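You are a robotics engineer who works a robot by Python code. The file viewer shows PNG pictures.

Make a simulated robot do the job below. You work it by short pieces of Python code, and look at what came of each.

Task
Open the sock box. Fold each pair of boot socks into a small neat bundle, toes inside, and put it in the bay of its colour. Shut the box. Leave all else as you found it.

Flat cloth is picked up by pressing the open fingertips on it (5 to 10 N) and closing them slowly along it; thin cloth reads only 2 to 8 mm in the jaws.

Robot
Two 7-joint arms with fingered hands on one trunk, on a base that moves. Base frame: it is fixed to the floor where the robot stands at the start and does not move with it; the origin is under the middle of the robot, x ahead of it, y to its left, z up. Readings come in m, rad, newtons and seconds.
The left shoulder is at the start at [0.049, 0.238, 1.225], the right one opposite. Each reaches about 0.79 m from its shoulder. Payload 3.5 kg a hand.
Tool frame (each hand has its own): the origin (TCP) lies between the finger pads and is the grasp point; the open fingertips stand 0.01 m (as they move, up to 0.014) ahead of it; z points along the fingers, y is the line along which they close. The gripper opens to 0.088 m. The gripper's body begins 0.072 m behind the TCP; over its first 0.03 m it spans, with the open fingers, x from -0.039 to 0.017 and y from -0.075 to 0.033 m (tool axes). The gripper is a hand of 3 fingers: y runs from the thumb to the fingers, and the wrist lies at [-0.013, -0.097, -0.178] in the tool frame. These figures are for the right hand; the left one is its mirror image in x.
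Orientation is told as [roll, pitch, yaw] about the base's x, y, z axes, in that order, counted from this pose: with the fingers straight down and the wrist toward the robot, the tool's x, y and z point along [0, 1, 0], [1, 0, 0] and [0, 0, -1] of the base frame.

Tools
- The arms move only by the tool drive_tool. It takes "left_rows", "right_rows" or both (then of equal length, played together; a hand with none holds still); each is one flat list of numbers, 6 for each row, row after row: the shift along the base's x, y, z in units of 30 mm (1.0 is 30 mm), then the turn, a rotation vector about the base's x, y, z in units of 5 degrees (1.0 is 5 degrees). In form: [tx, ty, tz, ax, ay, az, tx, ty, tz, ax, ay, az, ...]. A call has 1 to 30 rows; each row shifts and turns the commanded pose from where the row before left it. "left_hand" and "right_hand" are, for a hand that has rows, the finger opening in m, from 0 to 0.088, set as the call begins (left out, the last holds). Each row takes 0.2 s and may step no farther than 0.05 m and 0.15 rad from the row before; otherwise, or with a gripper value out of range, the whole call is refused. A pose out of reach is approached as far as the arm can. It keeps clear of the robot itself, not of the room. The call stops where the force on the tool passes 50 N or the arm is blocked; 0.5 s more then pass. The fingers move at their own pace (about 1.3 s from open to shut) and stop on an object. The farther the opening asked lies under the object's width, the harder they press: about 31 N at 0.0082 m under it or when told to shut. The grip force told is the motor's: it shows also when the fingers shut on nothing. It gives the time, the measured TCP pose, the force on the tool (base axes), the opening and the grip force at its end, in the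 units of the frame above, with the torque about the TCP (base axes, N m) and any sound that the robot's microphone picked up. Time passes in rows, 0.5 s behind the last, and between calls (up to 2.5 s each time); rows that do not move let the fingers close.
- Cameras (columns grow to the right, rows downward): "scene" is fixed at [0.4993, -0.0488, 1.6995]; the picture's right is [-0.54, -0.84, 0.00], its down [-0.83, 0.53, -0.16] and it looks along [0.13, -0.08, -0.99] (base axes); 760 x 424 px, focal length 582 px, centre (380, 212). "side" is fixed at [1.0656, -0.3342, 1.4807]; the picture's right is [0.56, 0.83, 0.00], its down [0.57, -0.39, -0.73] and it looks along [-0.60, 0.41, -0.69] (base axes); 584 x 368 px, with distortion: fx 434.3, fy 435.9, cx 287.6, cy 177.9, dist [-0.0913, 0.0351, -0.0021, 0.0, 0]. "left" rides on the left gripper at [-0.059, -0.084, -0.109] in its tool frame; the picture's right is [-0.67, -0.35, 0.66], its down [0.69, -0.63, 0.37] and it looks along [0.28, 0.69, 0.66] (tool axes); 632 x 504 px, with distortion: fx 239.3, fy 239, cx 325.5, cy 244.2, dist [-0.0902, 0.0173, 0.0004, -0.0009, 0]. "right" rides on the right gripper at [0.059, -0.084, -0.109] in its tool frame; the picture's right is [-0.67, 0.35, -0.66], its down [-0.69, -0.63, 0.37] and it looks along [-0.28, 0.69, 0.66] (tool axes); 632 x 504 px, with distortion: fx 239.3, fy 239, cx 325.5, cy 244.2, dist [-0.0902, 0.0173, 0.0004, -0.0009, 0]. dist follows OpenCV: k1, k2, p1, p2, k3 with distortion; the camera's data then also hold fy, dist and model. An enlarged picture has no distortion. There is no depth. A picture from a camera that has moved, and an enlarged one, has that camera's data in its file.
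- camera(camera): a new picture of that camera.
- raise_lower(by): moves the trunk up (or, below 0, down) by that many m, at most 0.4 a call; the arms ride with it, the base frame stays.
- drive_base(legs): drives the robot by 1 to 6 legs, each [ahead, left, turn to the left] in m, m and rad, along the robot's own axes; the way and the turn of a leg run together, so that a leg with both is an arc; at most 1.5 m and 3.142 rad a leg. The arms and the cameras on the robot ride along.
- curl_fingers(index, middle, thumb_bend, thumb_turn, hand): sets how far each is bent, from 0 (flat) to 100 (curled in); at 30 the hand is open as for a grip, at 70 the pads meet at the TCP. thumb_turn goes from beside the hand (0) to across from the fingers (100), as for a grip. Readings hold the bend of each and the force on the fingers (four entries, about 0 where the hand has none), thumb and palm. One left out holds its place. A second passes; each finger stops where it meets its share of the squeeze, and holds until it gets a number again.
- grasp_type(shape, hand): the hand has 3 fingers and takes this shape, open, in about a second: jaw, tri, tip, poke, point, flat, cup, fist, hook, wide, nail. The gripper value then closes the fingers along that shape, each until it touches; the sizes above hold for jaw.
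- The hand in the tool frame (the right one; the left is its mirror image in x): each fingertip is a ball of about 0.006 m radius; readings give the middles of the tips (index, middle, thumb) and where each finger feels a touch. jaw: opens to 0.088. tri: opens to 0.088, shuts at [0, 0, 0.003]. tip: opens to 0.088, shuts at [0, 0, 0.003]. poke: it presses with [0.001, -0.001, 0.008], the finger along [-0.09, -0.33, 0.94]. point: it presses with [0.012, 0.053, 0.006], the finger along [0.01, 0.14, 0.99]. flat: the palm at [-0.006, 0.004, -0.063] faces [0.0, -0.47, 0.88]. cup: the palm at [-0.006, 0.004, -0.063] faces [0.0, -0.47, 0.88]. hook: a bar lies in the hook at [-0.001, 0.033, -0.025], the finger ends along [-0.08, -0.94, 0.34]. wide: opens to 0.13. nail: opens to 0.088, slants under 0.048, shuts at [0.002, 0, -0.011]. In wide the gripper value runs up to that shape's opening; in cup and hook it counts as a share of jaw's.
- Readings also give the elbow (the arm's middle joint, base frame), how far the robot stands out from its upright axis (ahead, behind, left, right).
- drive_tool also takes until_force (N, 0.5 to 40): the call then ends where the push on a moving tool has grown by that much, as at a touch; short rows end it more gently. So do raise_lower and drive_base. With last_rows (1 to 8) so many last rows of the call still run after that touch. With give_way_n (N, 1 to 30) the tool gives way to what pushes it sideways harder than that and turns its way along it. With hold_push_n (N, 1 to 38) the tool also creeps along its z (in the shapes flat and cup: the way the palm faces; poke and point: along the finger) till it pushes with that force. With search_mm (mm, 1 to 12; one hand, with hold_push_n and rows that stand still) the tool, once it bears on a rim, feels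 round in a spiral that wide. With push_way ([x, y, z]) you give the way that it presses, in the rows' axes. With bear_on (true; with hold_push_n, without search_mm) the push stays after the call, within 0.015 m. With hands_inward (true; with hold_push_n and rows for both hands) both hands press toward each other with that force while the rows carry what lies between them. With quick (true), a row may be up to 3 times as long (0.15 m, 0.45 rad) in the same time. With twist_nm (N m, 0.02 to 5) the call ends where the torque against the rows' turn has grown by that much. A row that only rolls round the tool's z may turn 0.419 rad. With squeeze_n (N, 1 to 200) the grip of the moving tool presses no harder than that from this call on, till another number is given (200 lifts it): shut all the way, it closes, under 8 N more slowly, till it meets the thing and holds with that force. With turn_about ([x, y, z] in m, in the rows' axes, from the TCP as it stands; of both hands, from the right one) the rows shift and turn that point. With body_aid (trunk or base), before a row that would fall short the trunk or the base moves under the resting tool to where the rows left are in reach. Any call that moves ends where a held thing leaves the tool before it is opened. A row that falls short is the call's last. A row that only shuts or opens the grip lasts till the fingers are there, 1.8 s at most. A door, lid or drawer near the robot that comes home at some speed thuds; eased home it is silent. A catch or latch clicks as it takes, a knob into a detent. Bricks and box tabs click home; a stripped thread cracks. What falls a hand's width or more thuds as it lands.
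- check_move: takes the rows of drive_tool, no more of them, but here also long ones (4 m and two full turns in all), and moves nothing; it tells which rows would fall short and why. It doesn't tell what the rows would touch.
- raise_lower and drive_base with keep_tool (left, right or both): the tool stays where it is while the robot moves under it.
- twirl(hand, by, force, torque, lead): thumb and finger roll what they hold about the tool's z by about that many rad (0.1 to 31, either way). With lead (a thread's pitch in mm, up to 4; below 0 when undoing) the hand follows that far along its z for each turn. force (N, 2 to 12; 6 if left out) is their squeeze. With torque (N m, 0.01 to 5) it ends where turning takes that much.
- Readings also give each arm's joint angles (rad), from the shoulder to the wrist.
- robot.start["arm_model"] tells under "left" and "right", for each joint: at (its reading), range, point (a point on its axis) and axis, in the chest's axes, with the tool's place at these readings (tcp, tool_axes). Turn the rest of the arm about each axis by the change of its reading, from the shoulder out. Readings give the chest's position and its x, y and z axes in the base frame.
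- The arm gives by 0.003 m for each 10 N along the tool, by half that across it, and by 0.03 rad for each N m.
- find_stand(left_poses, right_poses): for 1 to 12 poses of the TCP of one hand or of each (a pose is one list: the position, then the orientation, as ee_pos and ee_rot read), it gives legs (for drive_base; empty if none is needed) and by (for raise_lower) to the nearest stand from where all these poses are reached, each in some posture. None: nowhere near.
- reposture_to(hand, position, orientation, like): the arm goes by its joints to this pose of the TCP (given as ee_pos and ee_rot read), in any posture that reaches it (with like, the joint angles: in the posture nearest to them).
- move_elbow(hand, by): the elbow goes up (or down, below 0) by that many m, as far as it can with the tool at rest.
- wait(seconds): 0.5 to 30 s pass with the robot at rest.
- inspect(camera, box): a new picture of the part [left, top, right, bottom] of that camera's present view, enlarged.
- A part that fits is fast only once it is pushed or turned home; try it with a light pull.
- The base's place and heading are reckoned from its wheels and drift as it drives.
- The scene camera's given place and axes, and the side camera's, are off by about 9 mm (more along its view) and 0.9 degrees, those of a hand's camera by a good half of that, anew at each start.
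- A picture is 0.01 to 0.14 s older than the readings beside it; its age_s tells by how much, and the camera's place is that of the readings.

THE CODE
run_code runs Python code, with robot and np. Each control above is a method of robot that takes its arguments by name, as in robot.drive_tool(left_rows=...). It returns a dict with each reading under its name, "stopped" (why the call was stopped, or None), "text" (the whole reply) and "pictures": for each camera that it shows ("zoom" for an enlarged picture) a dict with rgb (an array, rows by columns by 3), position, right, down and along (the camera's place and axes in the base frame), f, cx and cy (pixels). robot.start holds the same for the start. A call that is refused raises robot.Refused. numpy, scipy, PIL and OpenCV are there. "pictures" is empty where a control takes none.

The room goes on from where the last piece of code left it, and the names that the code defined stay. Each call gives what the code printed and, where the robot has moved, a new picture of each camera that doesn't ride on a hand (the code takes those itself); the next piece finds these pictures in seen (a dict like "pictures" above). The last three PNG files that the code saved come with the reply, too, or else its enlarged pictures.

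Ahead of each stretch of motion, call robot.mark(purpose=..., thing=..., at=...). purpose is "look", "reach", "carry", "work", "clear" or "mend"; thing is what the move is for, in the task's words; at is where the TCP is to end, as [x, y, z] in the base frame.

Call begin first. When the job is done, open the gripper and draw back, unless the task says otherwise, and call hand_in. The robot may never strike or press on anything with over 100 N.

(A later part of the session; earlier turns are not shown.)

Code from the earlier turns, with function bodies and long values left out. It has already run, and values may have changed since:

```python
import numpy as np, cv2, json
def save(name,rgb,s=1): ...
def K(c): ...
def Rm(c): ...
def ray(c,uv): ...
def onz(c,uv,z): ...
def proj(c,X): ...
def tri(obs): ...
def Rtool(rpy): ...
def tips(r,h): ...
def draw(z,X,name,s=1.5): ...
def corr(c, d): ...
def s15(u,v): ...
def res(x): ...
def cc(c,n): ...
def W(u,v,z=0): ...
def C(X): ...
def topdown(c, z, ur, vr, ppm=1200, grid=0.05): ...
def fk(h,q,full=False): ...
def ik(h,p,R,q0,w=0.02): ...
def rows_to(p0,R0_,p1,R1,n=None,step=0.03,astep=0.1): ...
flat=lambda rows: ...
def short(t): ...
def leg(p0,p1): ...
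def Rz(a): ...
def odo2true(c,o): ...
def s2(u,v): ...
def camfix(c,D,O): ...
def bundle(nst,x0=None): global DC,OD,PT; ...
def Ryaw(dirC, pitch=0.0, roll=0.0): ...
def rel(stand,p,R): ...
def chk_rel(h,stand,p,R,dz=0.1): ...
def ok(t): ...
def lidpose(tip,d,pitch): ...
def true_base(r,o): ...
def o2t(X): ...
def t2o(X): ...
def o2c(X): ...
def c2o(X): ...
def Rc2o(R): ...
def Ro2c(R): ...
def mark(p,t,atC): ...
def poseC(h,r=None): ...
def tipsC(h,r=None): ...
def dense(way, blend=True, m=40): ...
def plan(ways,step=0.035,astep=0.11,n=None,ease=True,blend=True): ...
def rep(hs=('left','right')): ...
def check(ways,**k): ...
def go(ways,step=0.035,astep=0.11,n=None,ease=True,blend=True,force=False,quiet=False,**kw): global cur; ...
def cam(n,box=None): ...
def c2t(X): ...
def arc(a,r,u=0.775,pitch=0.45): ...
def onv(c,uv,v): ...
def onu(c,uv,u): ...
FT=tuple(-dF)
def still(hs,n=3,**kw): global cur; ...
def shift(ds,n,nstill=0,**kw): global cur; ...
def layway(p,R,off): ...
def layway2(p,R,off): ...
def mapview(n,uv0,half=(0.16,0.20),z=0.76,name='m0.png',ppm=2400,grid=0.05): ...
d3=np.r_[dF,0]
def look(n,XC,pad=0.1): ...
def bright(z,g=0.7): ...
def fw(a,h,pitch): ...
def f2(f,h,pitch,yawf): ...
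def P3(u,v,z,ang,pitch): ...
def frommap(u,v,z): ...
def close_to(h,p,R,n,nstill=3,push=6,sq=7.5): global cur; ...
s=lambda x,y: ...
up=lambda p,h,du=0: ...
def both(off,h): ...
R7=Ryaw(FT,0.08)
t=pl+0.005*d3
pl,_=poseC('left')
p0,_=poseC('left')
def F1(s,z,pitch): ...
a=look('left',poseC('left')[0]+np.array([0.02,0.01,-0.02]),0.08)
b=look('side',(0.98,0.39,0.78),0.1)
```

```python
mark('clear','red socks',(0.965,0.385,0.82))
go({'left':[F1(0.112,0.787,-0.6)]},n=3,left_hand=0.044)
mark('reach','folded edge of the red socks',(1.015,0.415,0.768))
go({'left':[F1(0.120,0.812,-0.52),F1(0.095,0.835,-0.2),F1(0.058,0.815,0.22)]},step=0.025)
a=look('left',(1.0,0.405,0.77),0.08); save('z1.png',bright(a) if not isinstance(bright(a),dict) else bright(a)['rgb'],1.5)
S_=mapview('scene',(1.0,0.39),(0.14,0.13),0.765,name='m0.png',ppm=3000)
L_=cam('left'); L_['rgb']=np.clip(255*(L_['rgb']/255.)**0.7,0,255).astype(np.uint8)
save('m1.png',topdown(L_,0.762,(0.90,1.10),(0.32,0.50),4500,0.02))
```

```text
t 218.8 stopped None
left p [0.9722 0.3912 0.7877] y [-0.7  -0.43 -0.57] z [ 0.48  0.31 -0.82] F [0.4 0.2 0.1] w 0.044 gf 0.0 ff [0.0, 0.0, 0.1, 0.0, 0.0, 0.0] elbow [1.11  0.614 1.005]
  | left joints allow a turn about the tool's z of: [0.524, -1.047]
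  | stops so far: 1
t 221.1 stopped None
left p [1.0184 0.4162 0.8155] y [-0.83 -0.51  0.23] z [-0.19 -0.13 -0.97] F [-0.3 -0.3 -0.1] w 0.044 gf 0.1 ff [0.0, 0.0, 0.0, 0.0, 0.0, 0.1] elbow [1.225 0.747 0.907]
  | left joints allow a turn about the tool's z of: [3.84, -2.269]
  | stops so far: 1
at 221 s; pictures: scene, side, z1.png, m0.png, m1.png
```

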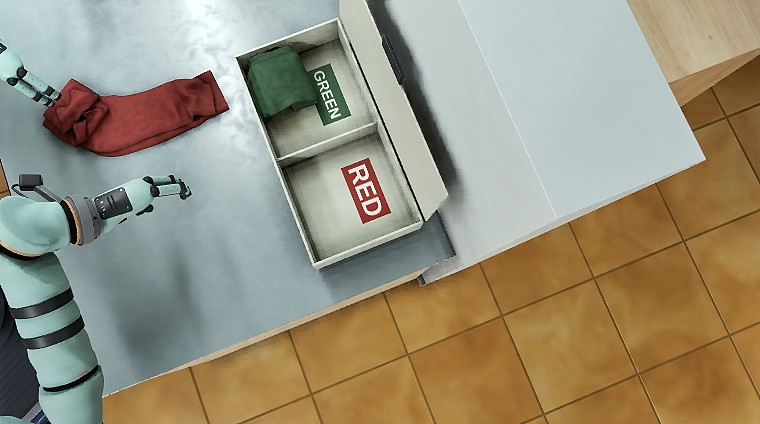

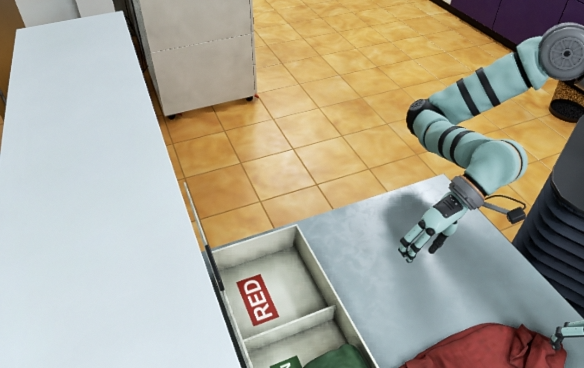

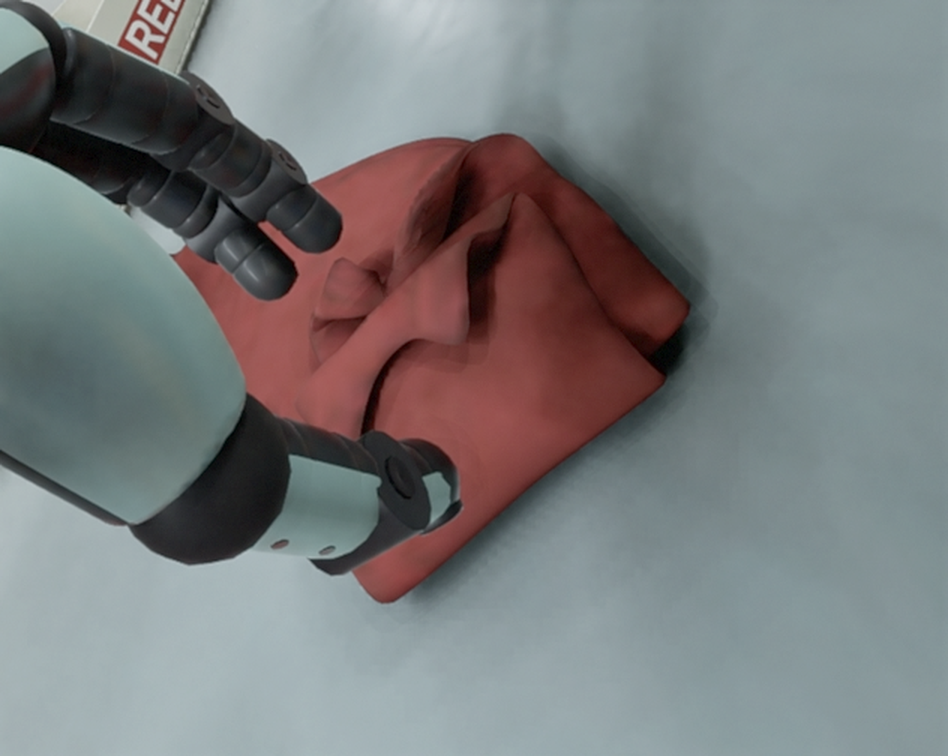

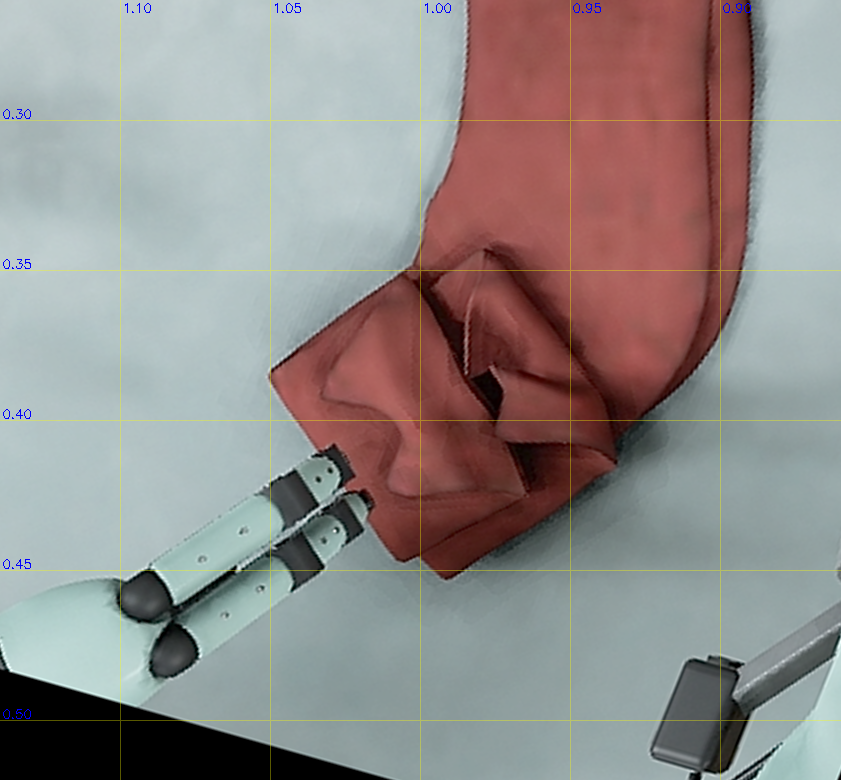

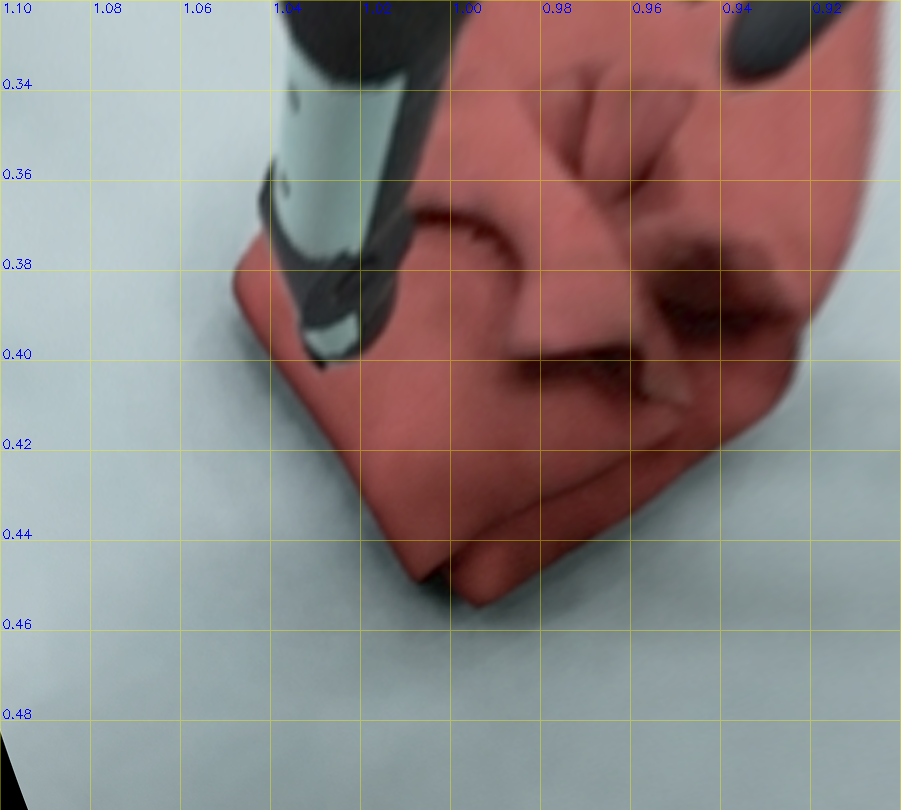

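```python
R27=Ryaw(FT,0.27)
t=np.array([1.0135,0.4125,0.7655])
go({'left':[(t+np.array([0.002,0.001,0.014]),R27)]},n=3,quiet=True)
go({'left':[(t,R27)]},n=3,until_force=3.5)
still(['left'],2,hold_push_n=6)
print(tipsC('left'))
a=look('left',(1.01,0.41,0.77),0.07); save('z1.png',bright(a) if not isinstance(bright(a),dict) else bright(a)['rgb'],1.5)
```

```text
t 223.7 stopped stopped in row 3 (left hand): the force on the tool changed by as much as was asked; the commanded pose now lies on the row's line, as far along as the tool got
left p [1.0126 0.4116 0.7679] y [-0.82 -0.51  0.27] z [-0.23 -0.14 -0.96] F [1.6 0.2 2.9] w 0.0437 gf 0.0 ff [0.0, 0.1, 0.0, 0.0, 2.0, 0.0] elbow [1.202 0.753 0.881]
  | left_touch: [-, -, [-0.0029, -0.0322, 0.0087]]
  | left joints allow a turn about the tool's z of: [3.665, -1.92]
  | stops so far: 1
  | stopped in row 3 (left hand): the force on the tool changed by as much as was asked; the commanded pose now lies on the row's line, as far along as the tool got
t 224.3 stopped None
left p [1.014  0.412  0.7679] y [-0.82 -0.51  0.27] z [-0.23 -0.14 -0.96] F [0.9 0.1 6.6] w 0.0435 gf 0.0 ff [0.1, 0.1, 0.0, 0.1, 5.6, 0.0] elbow [1.202 0.753 0.881]
  | left_touch: [-, -, [-0.0029, -0.0321, 0.0102]]
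  | left joints allow a turn about the tool's z of: [3.665, -1.92]
  | stops so far: 1
[[0.9872 0.4018 0.7725]
 [0.9954 0.3902 0.7727]
 [1.0364 0.4256 0.757 ]]
at 224 s; pictures: scene, side, z1.png
```

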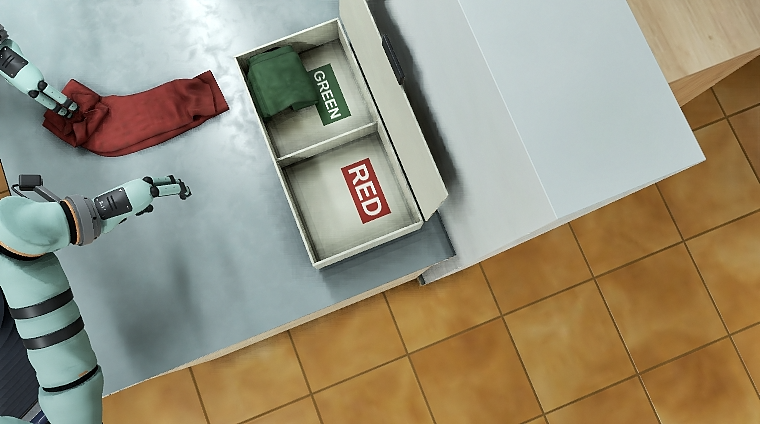

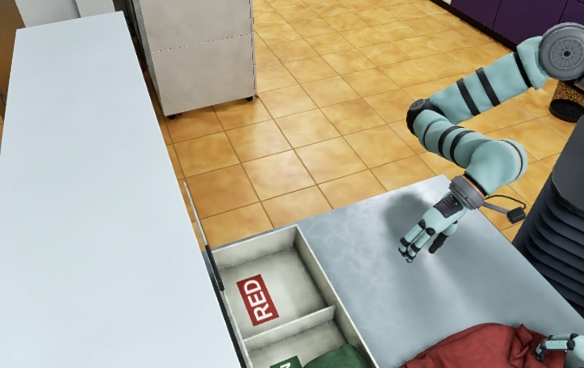

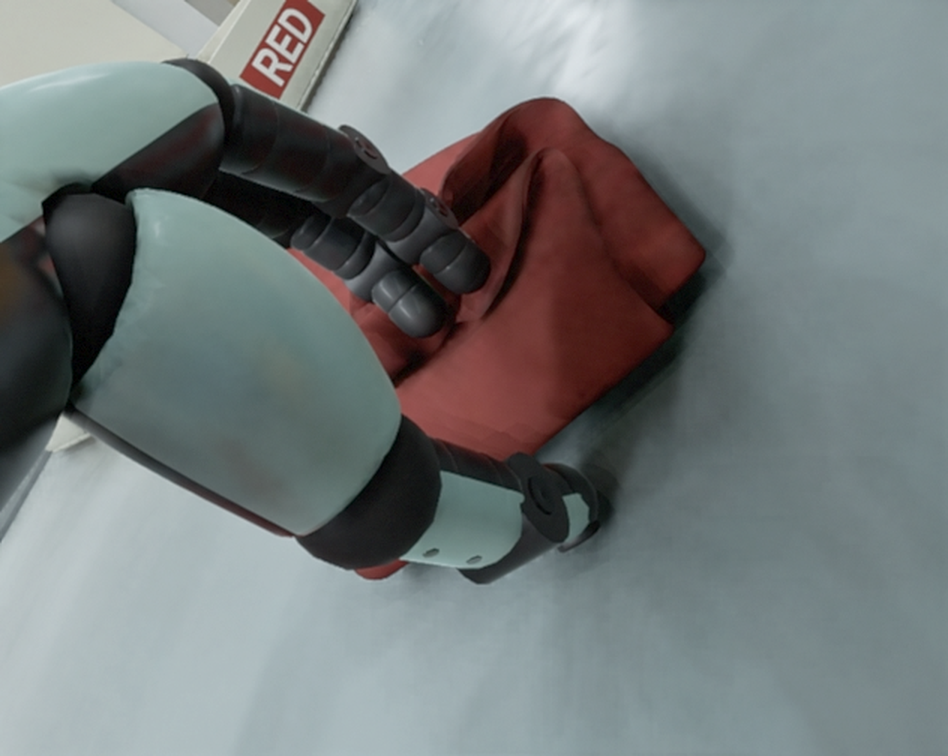

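```python
pl,_=poseC('left'); t=pl-0.018*d3; t[2]=0.7638
close_to('left',t,R27,6)
p0,_=poseC('left')
mark('work','red socks (second fold, at the heel)',(0.951,0.30,0.79))
go({'left':[P3(p0[0]-0.002,p0[1]-0.003,0.785,-57,0.2),P3(p0[0]-0.012,p0[1]-0.022,0.81,-48,0.08),P3(0.972,0.355,0.823,-34,-0.05)]},step=0.012,squeeze_n=20,left_hand=0)
a=look('left',(0.975,0.365,0.79),0.09); save('z1.png',bright(a) if not isinstance(bright(a),dict) else bright(a)['rgb'],1.5)
b=look('right',(0.96,0.35,0.78),0.1); save('z2.png',b['rgb'],1.5)
b=look('side',(0.96,0.35,0.79),0.1); save('z3.png',b['rgb'],1.5)
```

```text
t 226.6 stopped None
left p [0.9976 0.4026 0.7658] y [-0.82 -0.5   0.27] z [-0.23 -0.14 -0.96] F [-1.3 -1.4  6.7] w 0.0 gf 7.1 ff [0.1, 0.0, 0.1, 0.0, 0.1, 0.1] elbow [1.193 0.745 0.884]
  | left joints allow a turn about the tool's z of: [3.665, -1.92]
  | stops so far: 1
[[0.9908 0.4043 0.7624]
 [0.9966 0.3915 0.7632]
 [1.0068 0.4079 0.7604]] [[-0.005, 0.0038, 0.0046], [0.009, 0.0057, 0.0043], [0.0003, -0.0117, 0.0023]]
t 229.2 stopped None
left p [0.9732 0.3537 0.8222] y [-0.55 -0.83 -0.06] z [ 0.04  0.04 -1.  ] F [ 0.7  0.9 -0.3] w 0.0 gf 20.2 ff [0.0, 0.0, 0.0, 0.0, 0.0, 0.0] elbow [1.172 0.667 0.953]
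  | left joints allow a turn about the tool's z of: [1.222, -1.92]
  | stops so far: 1
at 230 s; pictures: scene, side, z1.png, z2.png, z3.png
```

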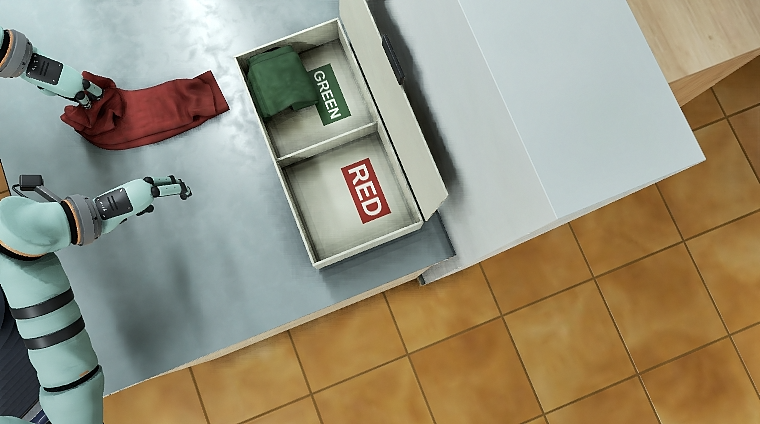

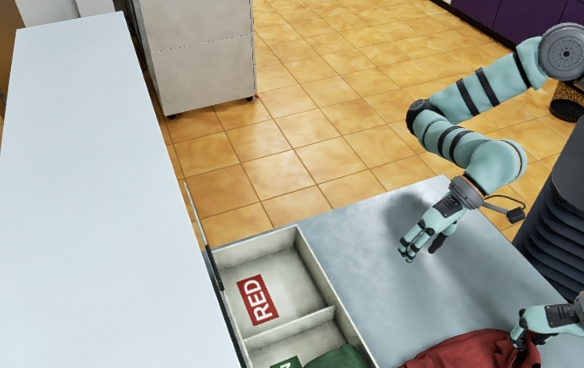

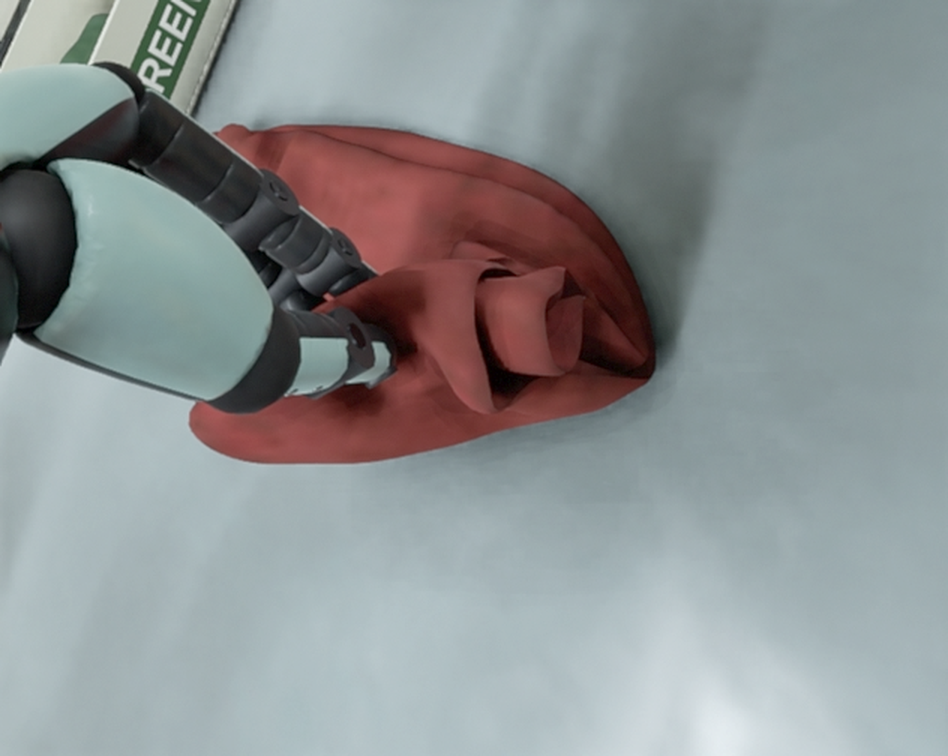

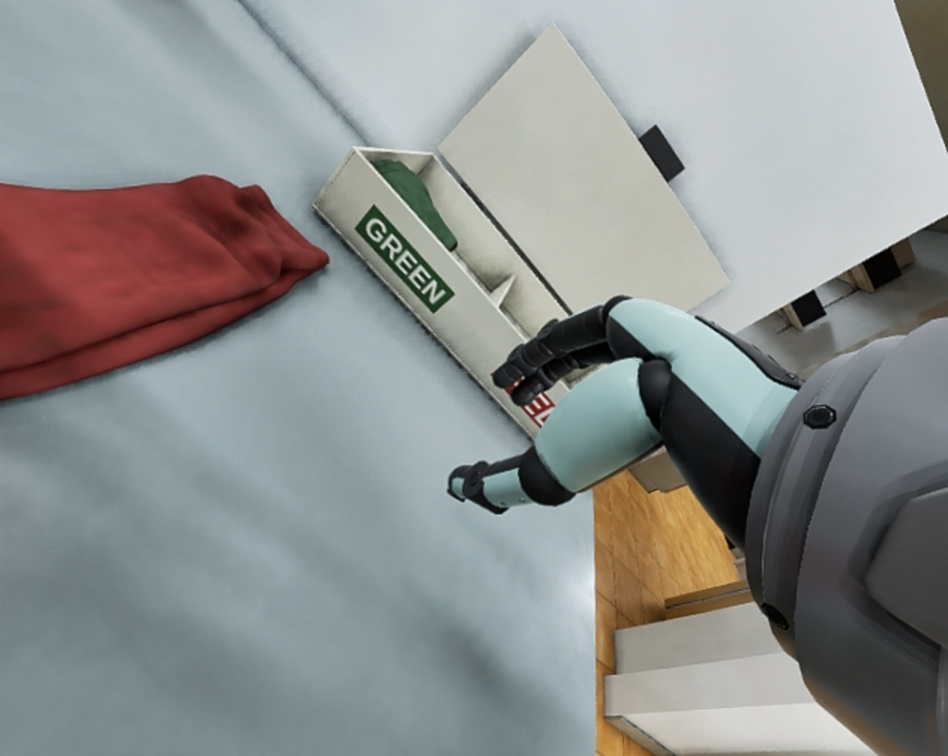

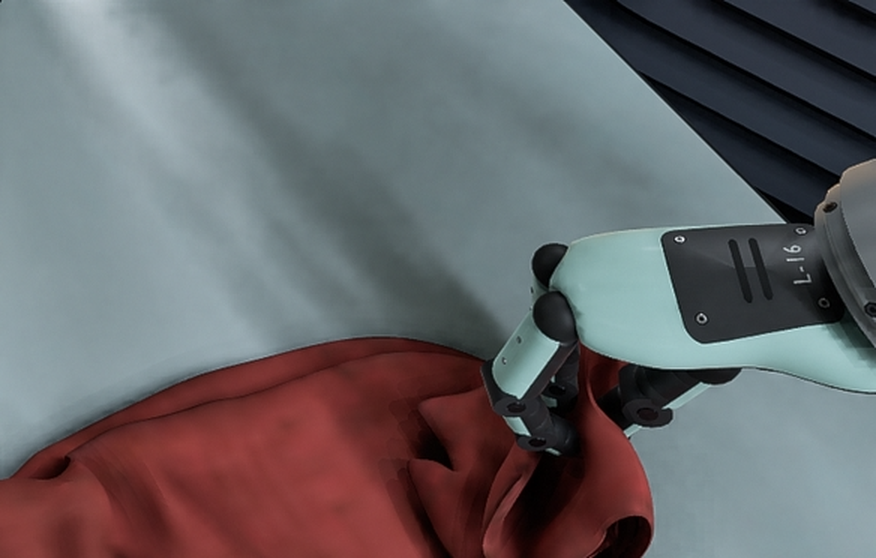

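```python
S_=mapview('scene',(0.98,0.31),(0.13,0.16),0.765,name='m0.png',ppm=3000)
```

```text
at 230 s; pictures: m0.png
```

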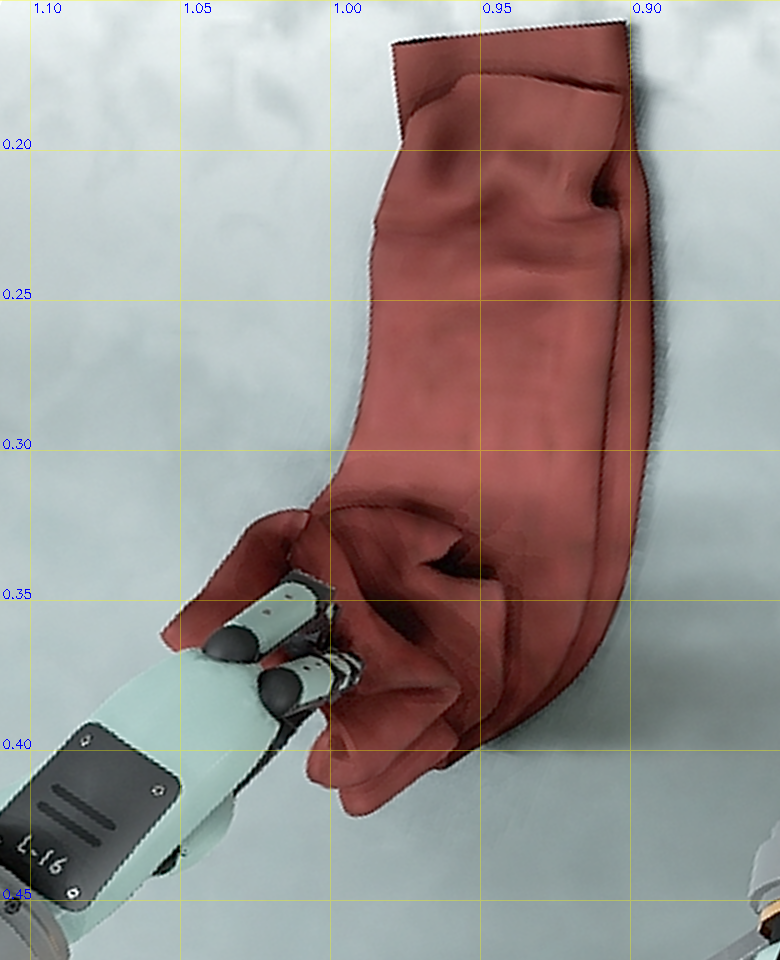

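```python
go({'left':[P3(0.964,0.340,0.807,-24,-0.14),P3(0.954,0.316,0.798,-13,-0.24),P3(0.947,0.292,0.792,-6,-0.3)]},step=0.01)
a=look('left',(0.95,0.32,0.78),0.09); save('z1.png',bright(a) if not isinstance(bright(a),dict) else bright(a)['rgb'],1.5)
b=look('right',(0.95,0.31,0.78),0.1); save('z2.png',b['rgb'],1.5)
S_=mapview('scene',(0.98,0.31),(0.13,0.16),0.775,name='m0.png',ppm=3000)
```

```text
t 231.8 stopped None
left p [0.9457 0.2923 0.7904] y [-0.11 -0.95 -0.3 ] z [ 0.03  0.29 -0.96] F [0.5 0.4 0.5] w 0.0 gf 20.1 ff [0.0, 0.0, 0.1, 0.1, 0.1, 0.0] elbow [1.056 0.607 1.01 ]
  | left joints allow a turn about the tool's z of: [0.349, -0.524]
  | stops so far: 1
at 232 s; pictures: scene, side, z1.png, z2.png, m0.png
```

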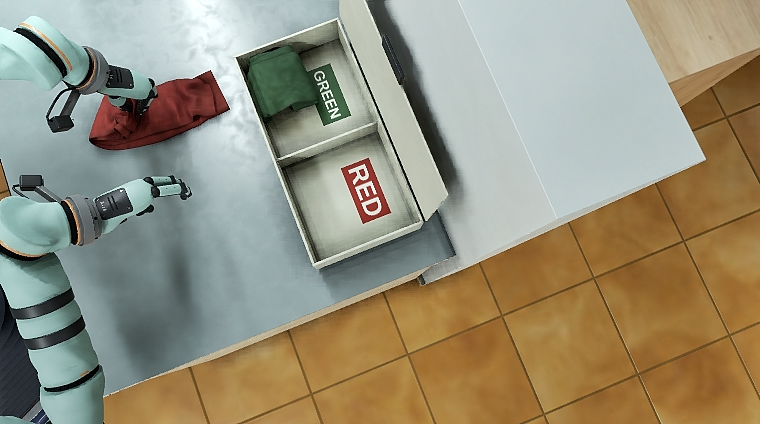

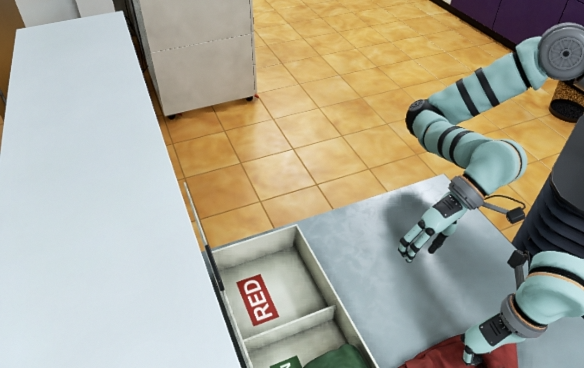

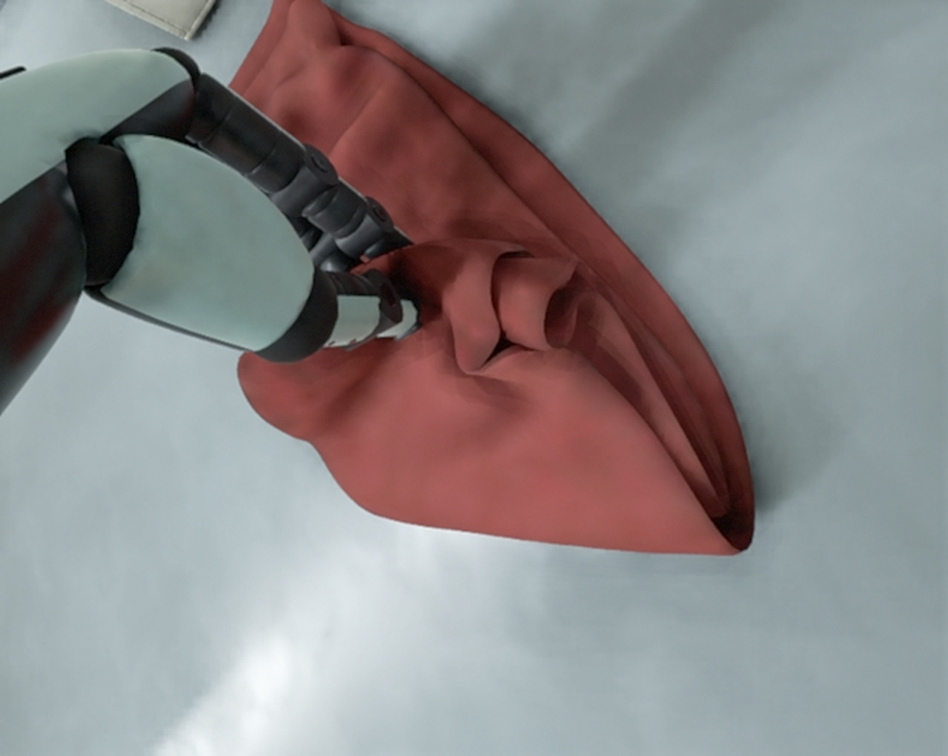

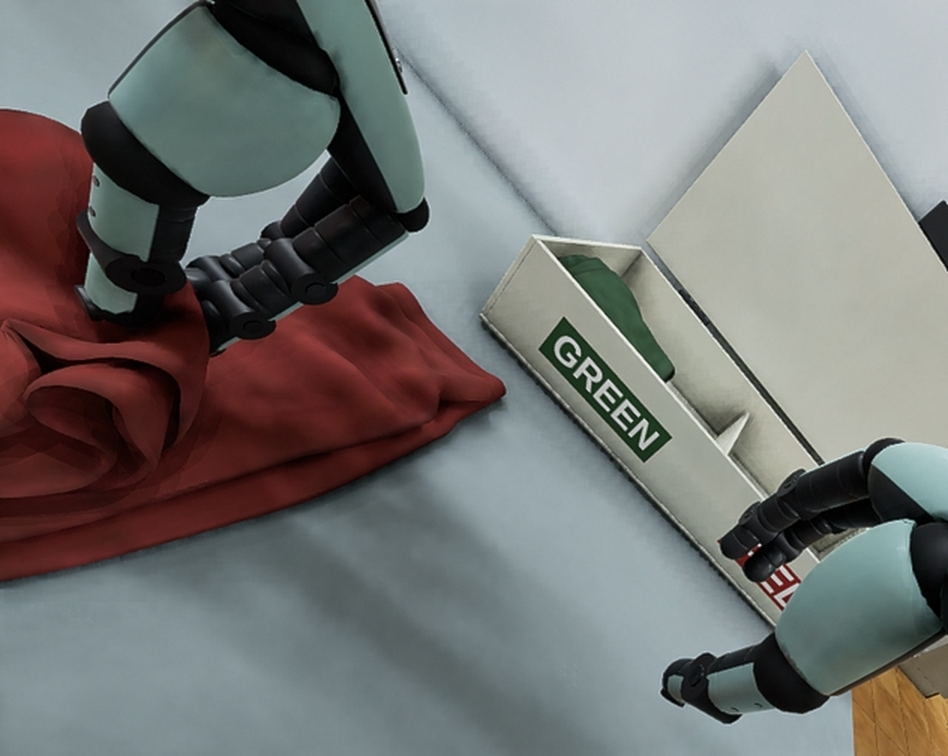

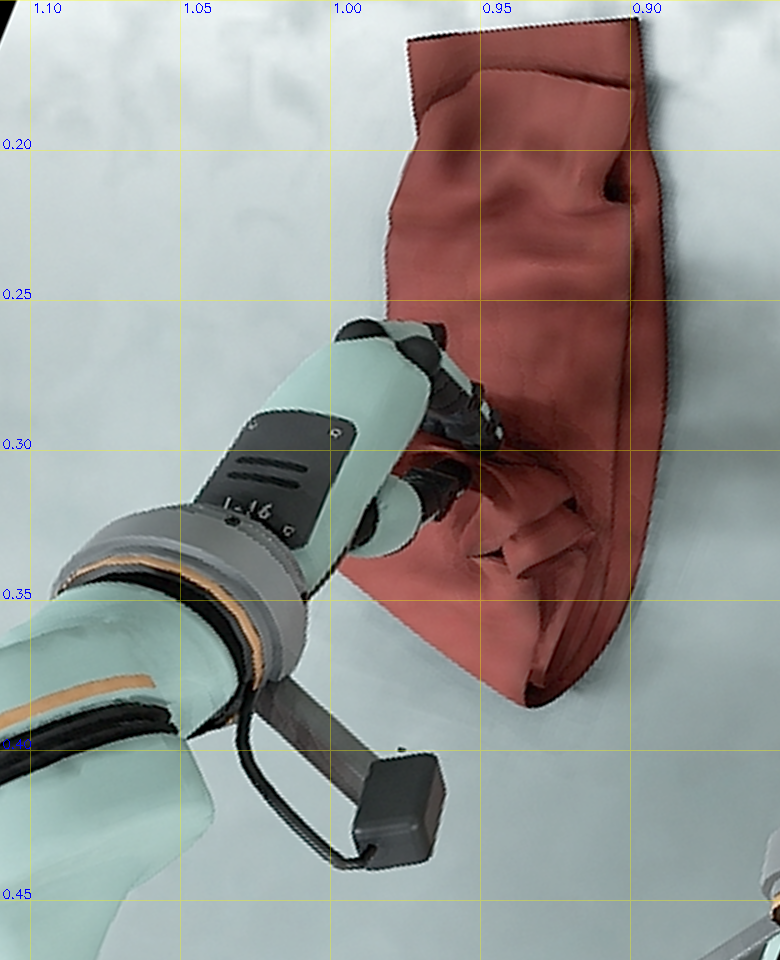

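```python
go({'left':[P3(0.938,0.287,0.786,-2,-0.3)]},n=3,until_force=4)
mark('clear','red socks',(1.138,0.419,0.872))
go({'left':[P3(0.938,0.286,0.790,-2,-0.3)]},n=3,left_hand=0.044)
go({'left':[P3(0.940,0.283,0.82,-3,-0.28),P3(0.99,0.31,0.86,-12,-0.15),P3(1.138,0.40,0.872,-30,0.0)]},step=0.032)
a=look('left',(0.95,0.30,0.78),0.11); save('z1.png',bright(a) if not isinstance(bright(a),dict) else bright(a)['rgb'],1.5)
b=look('right',(0.95,0.31,0.78),0.1); save('z2.png',b['rgb'],1.5)
S_=mapview('scene',(0.96,0.29),(0.12,0.15),0.77,name='m0.png',ppm=3200)
```

```text
t 232.9 stopped None
left p [0.9388 0.2848 0.7862] y [-0.03 -0.96 -0.29] z [ 0.01  0.29 -0.96] F [0.1 0.1 0.4] w 0.0 gf 20.2 ff [0.0, 0.0, 0.0, 0.0, 0.0, 0.0] elbow [1.042 0.601 1.025]
  | left joints allow a turn about the tool's z of: [0.349, -0.349]
  | stops so far: 1
t 234.8 stopped None
left p [0.938  0.289  0.7914] y [-0.04 -0.95 -0.3 ] z [ 0.01  0.3  -0.96] F [0.6 0.9 0.6] w 0.0442 gf 0.1 ff [0.1, 0.1, 0.1, 0.0, 0.0, 0.0] elbow [1.052 0.598 1.03 ]
  | left joints allow a turn about the tool's z of: [0.349, -0.349]
  | stops so far: 1
t 237.9 stopped None
left p [1.1377 0.4001 0.8708] y [-0.5  -0.87  0.  ] z [ 0. -0. -1.] F [-0.   0.2 -0.1] w 0.0442 gf 0.1 ff [0.0, 0.1, 0.0, 0.0, 0.0, 0.0] elbow [1.293 0.748 1.014]
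  | left joints allow a turn about the tool's z of: [1.745, -1.92]
  | stops so far: 1
at 238 s; pictures: scene, side, z1.png, z2.png, m0.png
```

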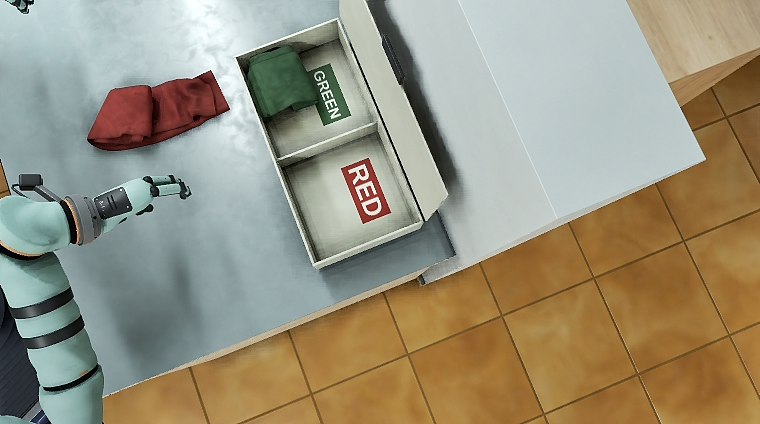

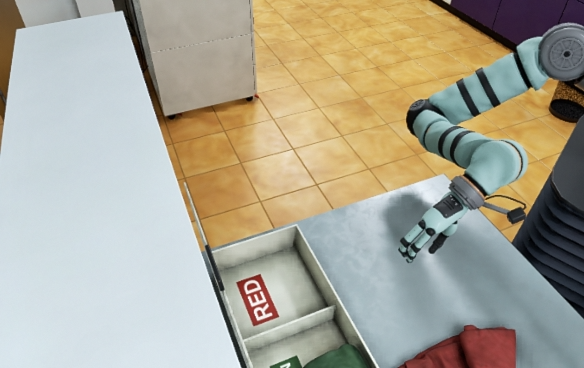

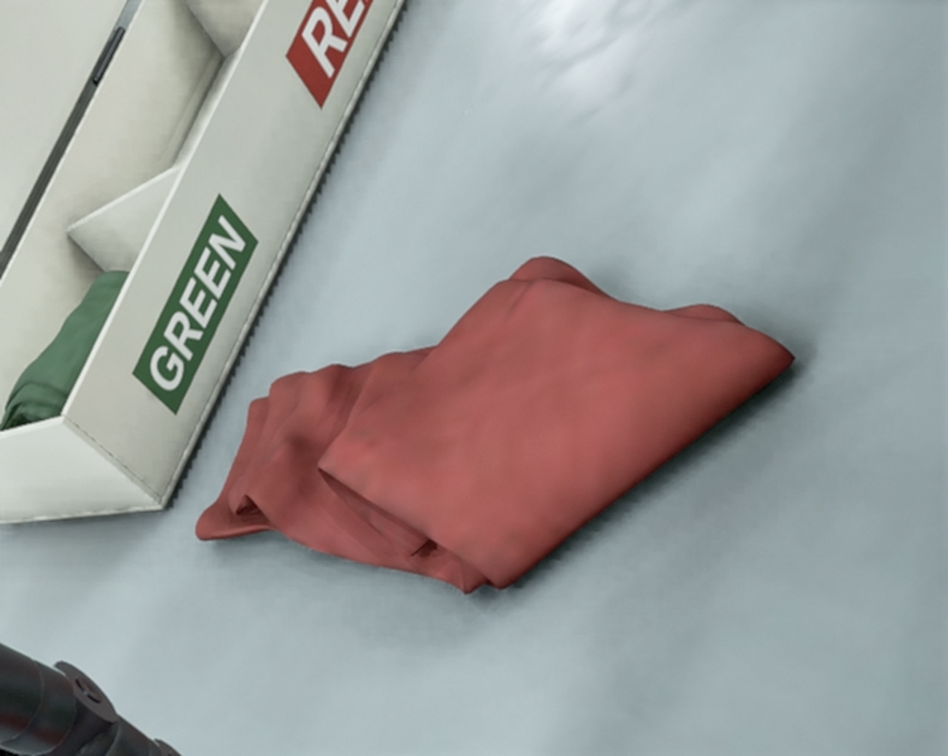

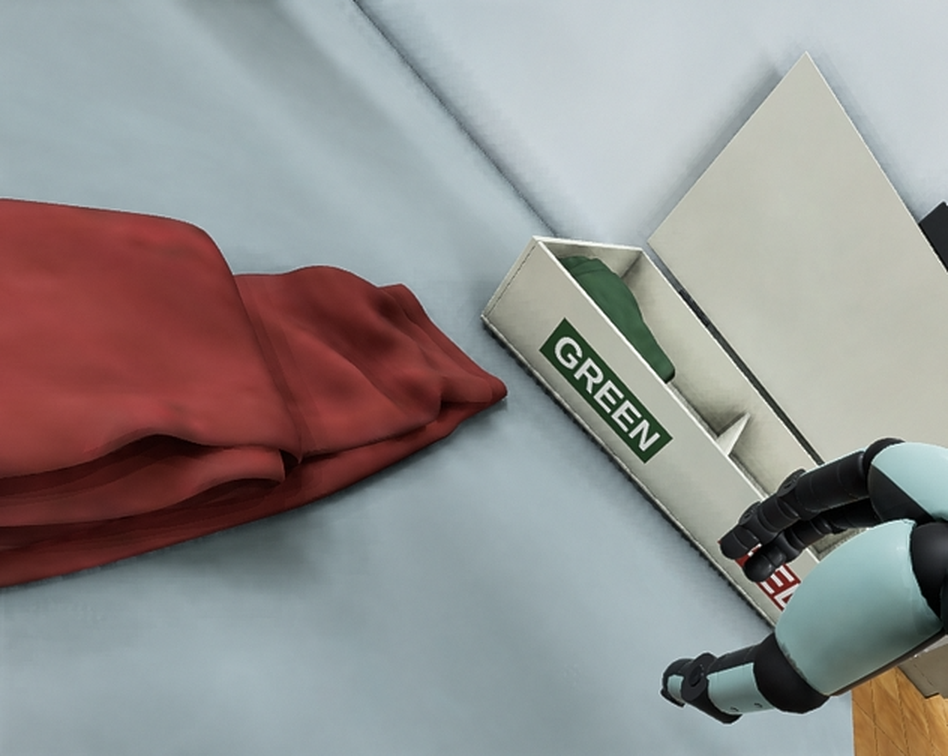

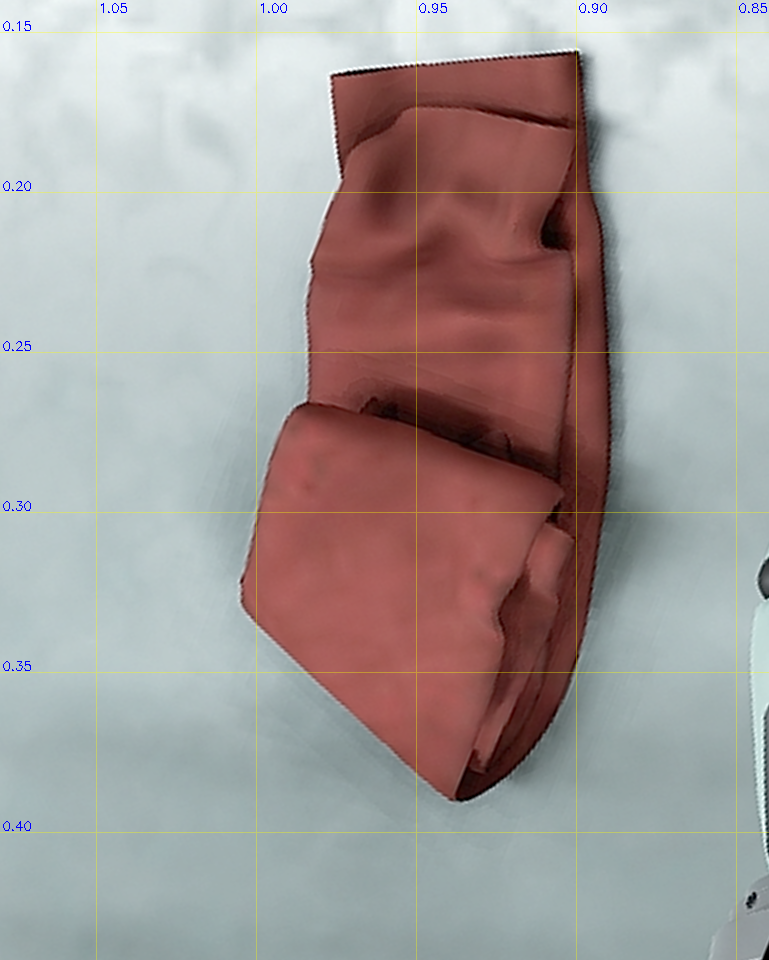

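```python
A3=-24
y3=np.array([np.sin(np.radians(A3)),-np.cos(np.radians(A3)),0])
th=np.array([0.9735,0.375,0]); c3=th+0.0255*y3
print(c3)
mark('reach','heel bend of the red socks',(c3[0],c3[1],0.768))
w={'right':[P3(0.88,0.335,0.85,-10,0.3),P3(c3[0],c3[1]+0.002,0.815,A3,0.33),P3(c3[0],c3[1],0.785,A3,0.33)]}
print(check({'right':w['right']+[P3(c3[0],c3[1],0.765,A3,0.33)]}))
go(w,step=0.03,right_hand=0.046)
go({'right':[P3(c3[0],c3[1],0.766,A3,0.33)]},n=4,until_force=4)
print(tipsC('right'))
a=look('left',(0.96,0.33,0.78),0.09); save('z1.png',bright(a) if not isinstance(bright(a),dict) else bright(a)['rgb'],1.5)
b=look('right',(0.96,0.34,0.77),0.08); save('z2.png',b['rgb'],1.5)
```

```text
[0.9631 0.3517 0.    ]
every row is in reach
t 240.4 stopped None
right p [0.9644 0.3523 0.7863] y [-0.38 -0.86  0.32] z [-0.13 -0.3  -0.95] F [0.6 0.  0.1] w 0.0465 gf 0.1 ff [0.1, 0.0, 0.0, 0.0, 0.0, 0.0] elbow [0.739 0.555 0.854]
  | right joints allow a turn about the tool's z of: [0.349, -4.363]
  | stops so far: 1
t 241.9 stopped stopped in row 4 (right hand): the force on the tool changed by as much as was asked; the commanded pose now lies on the row's line, as far along as the tool got
right p [0.9626 0.3508 0.7704] y [-0.38 -0.87  0.32] z [-0.13 -0.3  -0.95] F [ 0.2 -0.6  0.7] w 0.0464 gf 0.0 ff [0.1, 0.0, 0.0, 0.0, 0.0, 0.0] elbow [0.733 0.553 0.845]
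  | right joints allow a turn about the tool's z of: [0.349, -4.363]
  | stops so far: 1
  | stopped in row 4 (right hand): the force on the tool changed by as much as was asked; the commanded pose now lies on the row's line, as far along as the tool got
[[0.9557 0.3229 0.7765]
 [0.9428 0.329  0.7767]
 [0.9737 0.3759 0.7575]]
at 242 s; pictures: scene, side, z1.png, z2.png
```

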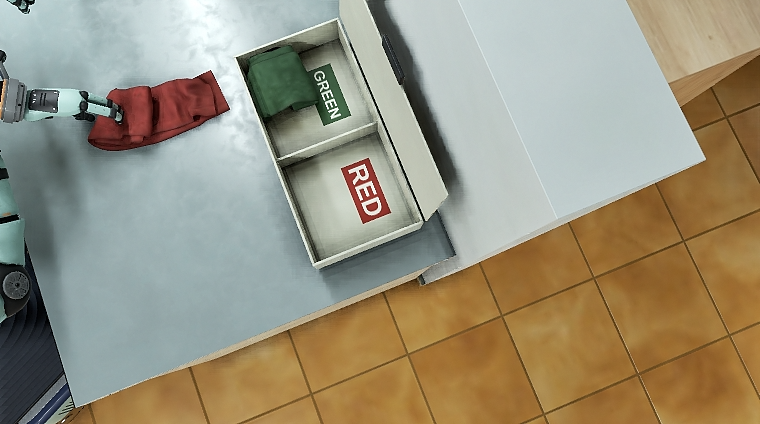

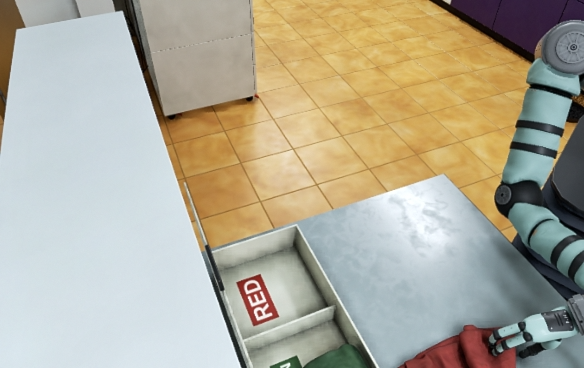

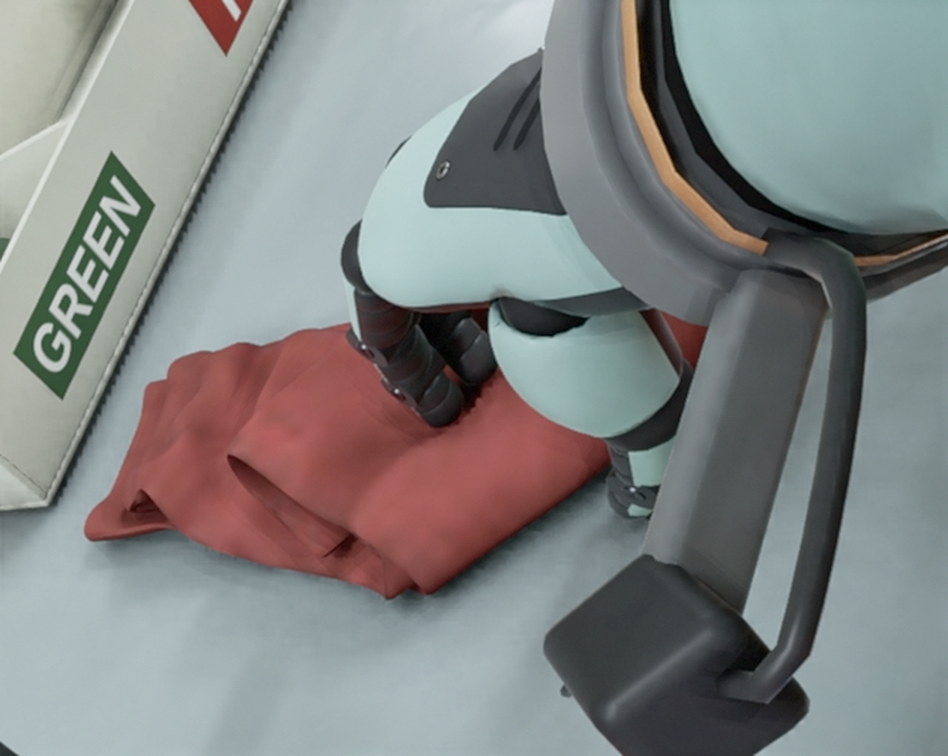

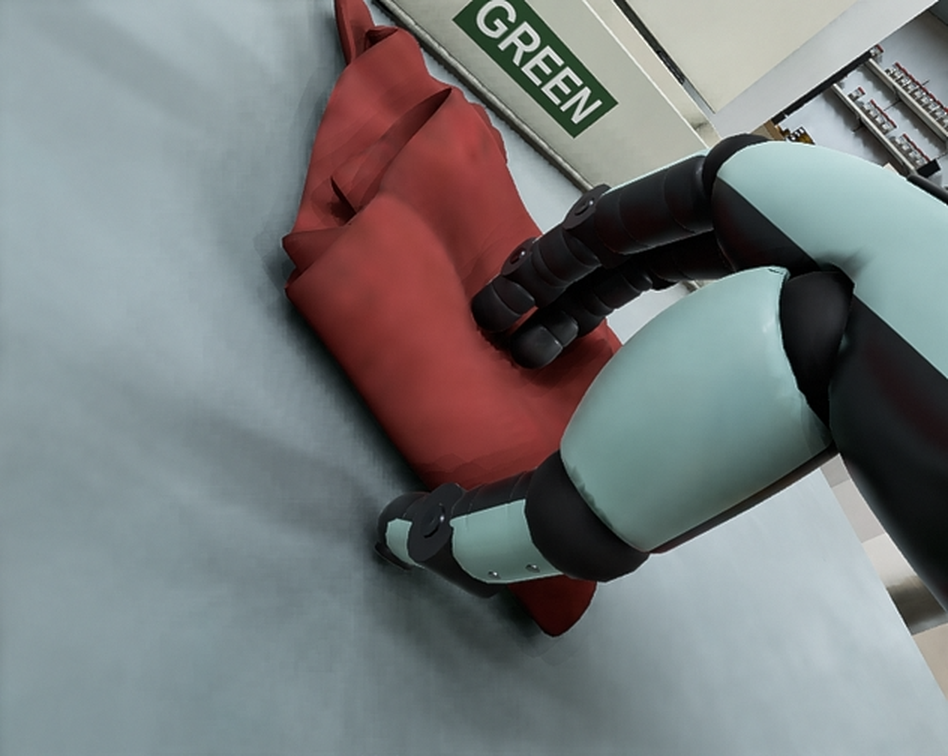

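```python
still(['right'],2,hold_push_n=6)
pr,Rr=poseC('right'); t=pr+0.017*y3; t[2]=0.7648
close_to('right',t,P3(0,0,0,A3,0.33)[1],6)
p0,_=poseC('right')
mark('work','red socks (turn the roll onto the cuffs)',(0.951,0.19,0.793))
go({'right':[P3(p0[0],p0[1]-0.006,0.79,-22,0.29),P3(0.955,0.306,0.818,-13,0.2),P3(0.953,0.275,0.829,-3,0.1)]},step=0.012,squeeze_n=20,right_hand=0)
a=look('left',(0.95,0.27,0.79),0.1); save('z1.png',bright(a) if not isinstance(bright(a),dict) else bright(a)['rgb'],1.5)
b=look('right',(0.95,0.27,0.79),0.09); save('z2.png',b['rgb'],1.5)
S_=mapview('scene',(0.96,0.27),(0.12,0.15),0.77,name='m0.png',ppm=3000)
```

```text
t 242.5 stopped None
right p [0.9623 0.3513 0.7696] y [-0.38 -0.86  0.33] z [-0.13 -0.3  -0.95] F [0.9 1.6 5.3] w 0.0464 gf 0.1 ff [0.0, 0.0, 0.0, 0.1, 5.2, 0.0] elbow [0.733 0.553 0.845]
  | right_touch: [-, -, [0.0024, -0.0323, 0.0101]]
  | right joints allow a turn about the tool's z of: [0.349, -4.363]
  | stops so far: 1
t 244.8 stopped None
right p [0.9556 0.3364 0.7677] y [-0.39 -0.86  0.33] z [-0.13 -0.3  -0.94] F [-1.2 -0.9  7.9] w 0.0009 gf 7.6 ff [0.1, 0.0, 0.0, 0.0, 0.0, 0.0] elbow [0.728 0.541 0.85 ]
  | right joints allow a turn about the tool's z of: [0.524, -4.538]
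  | stops so far: 1
[[0.9571 0.3286 0.7662]
 [0.944  0.3327 0.7663]
 [0.9588 0.3463 0.761 ]] [[0.0045, 0.0056, 0.0036], [-0.0091, 0.0072, 0.0039], [-0.0012, -0.012, 0.0029]]
t 247.3 stopped None
right p [0.9513 0.2737 0.8271] y [-0.05 -0.99  0.1 ] z [-0.  -0.1 -1. ] F [ 0.3 -1.2  0.1] w 0.0 gf 19.7 ff [0.0, 0.0, 0.0, 0.0, 0.1, 0.0] elbow [0.686 0.471 0.89 ]
  | right joints allow a turn about the tool's z of: [1.222, -2.967]
  | stops so far: 1
at 247 s; pictures: scene, side, z1.png, z2.png, m0.png
```

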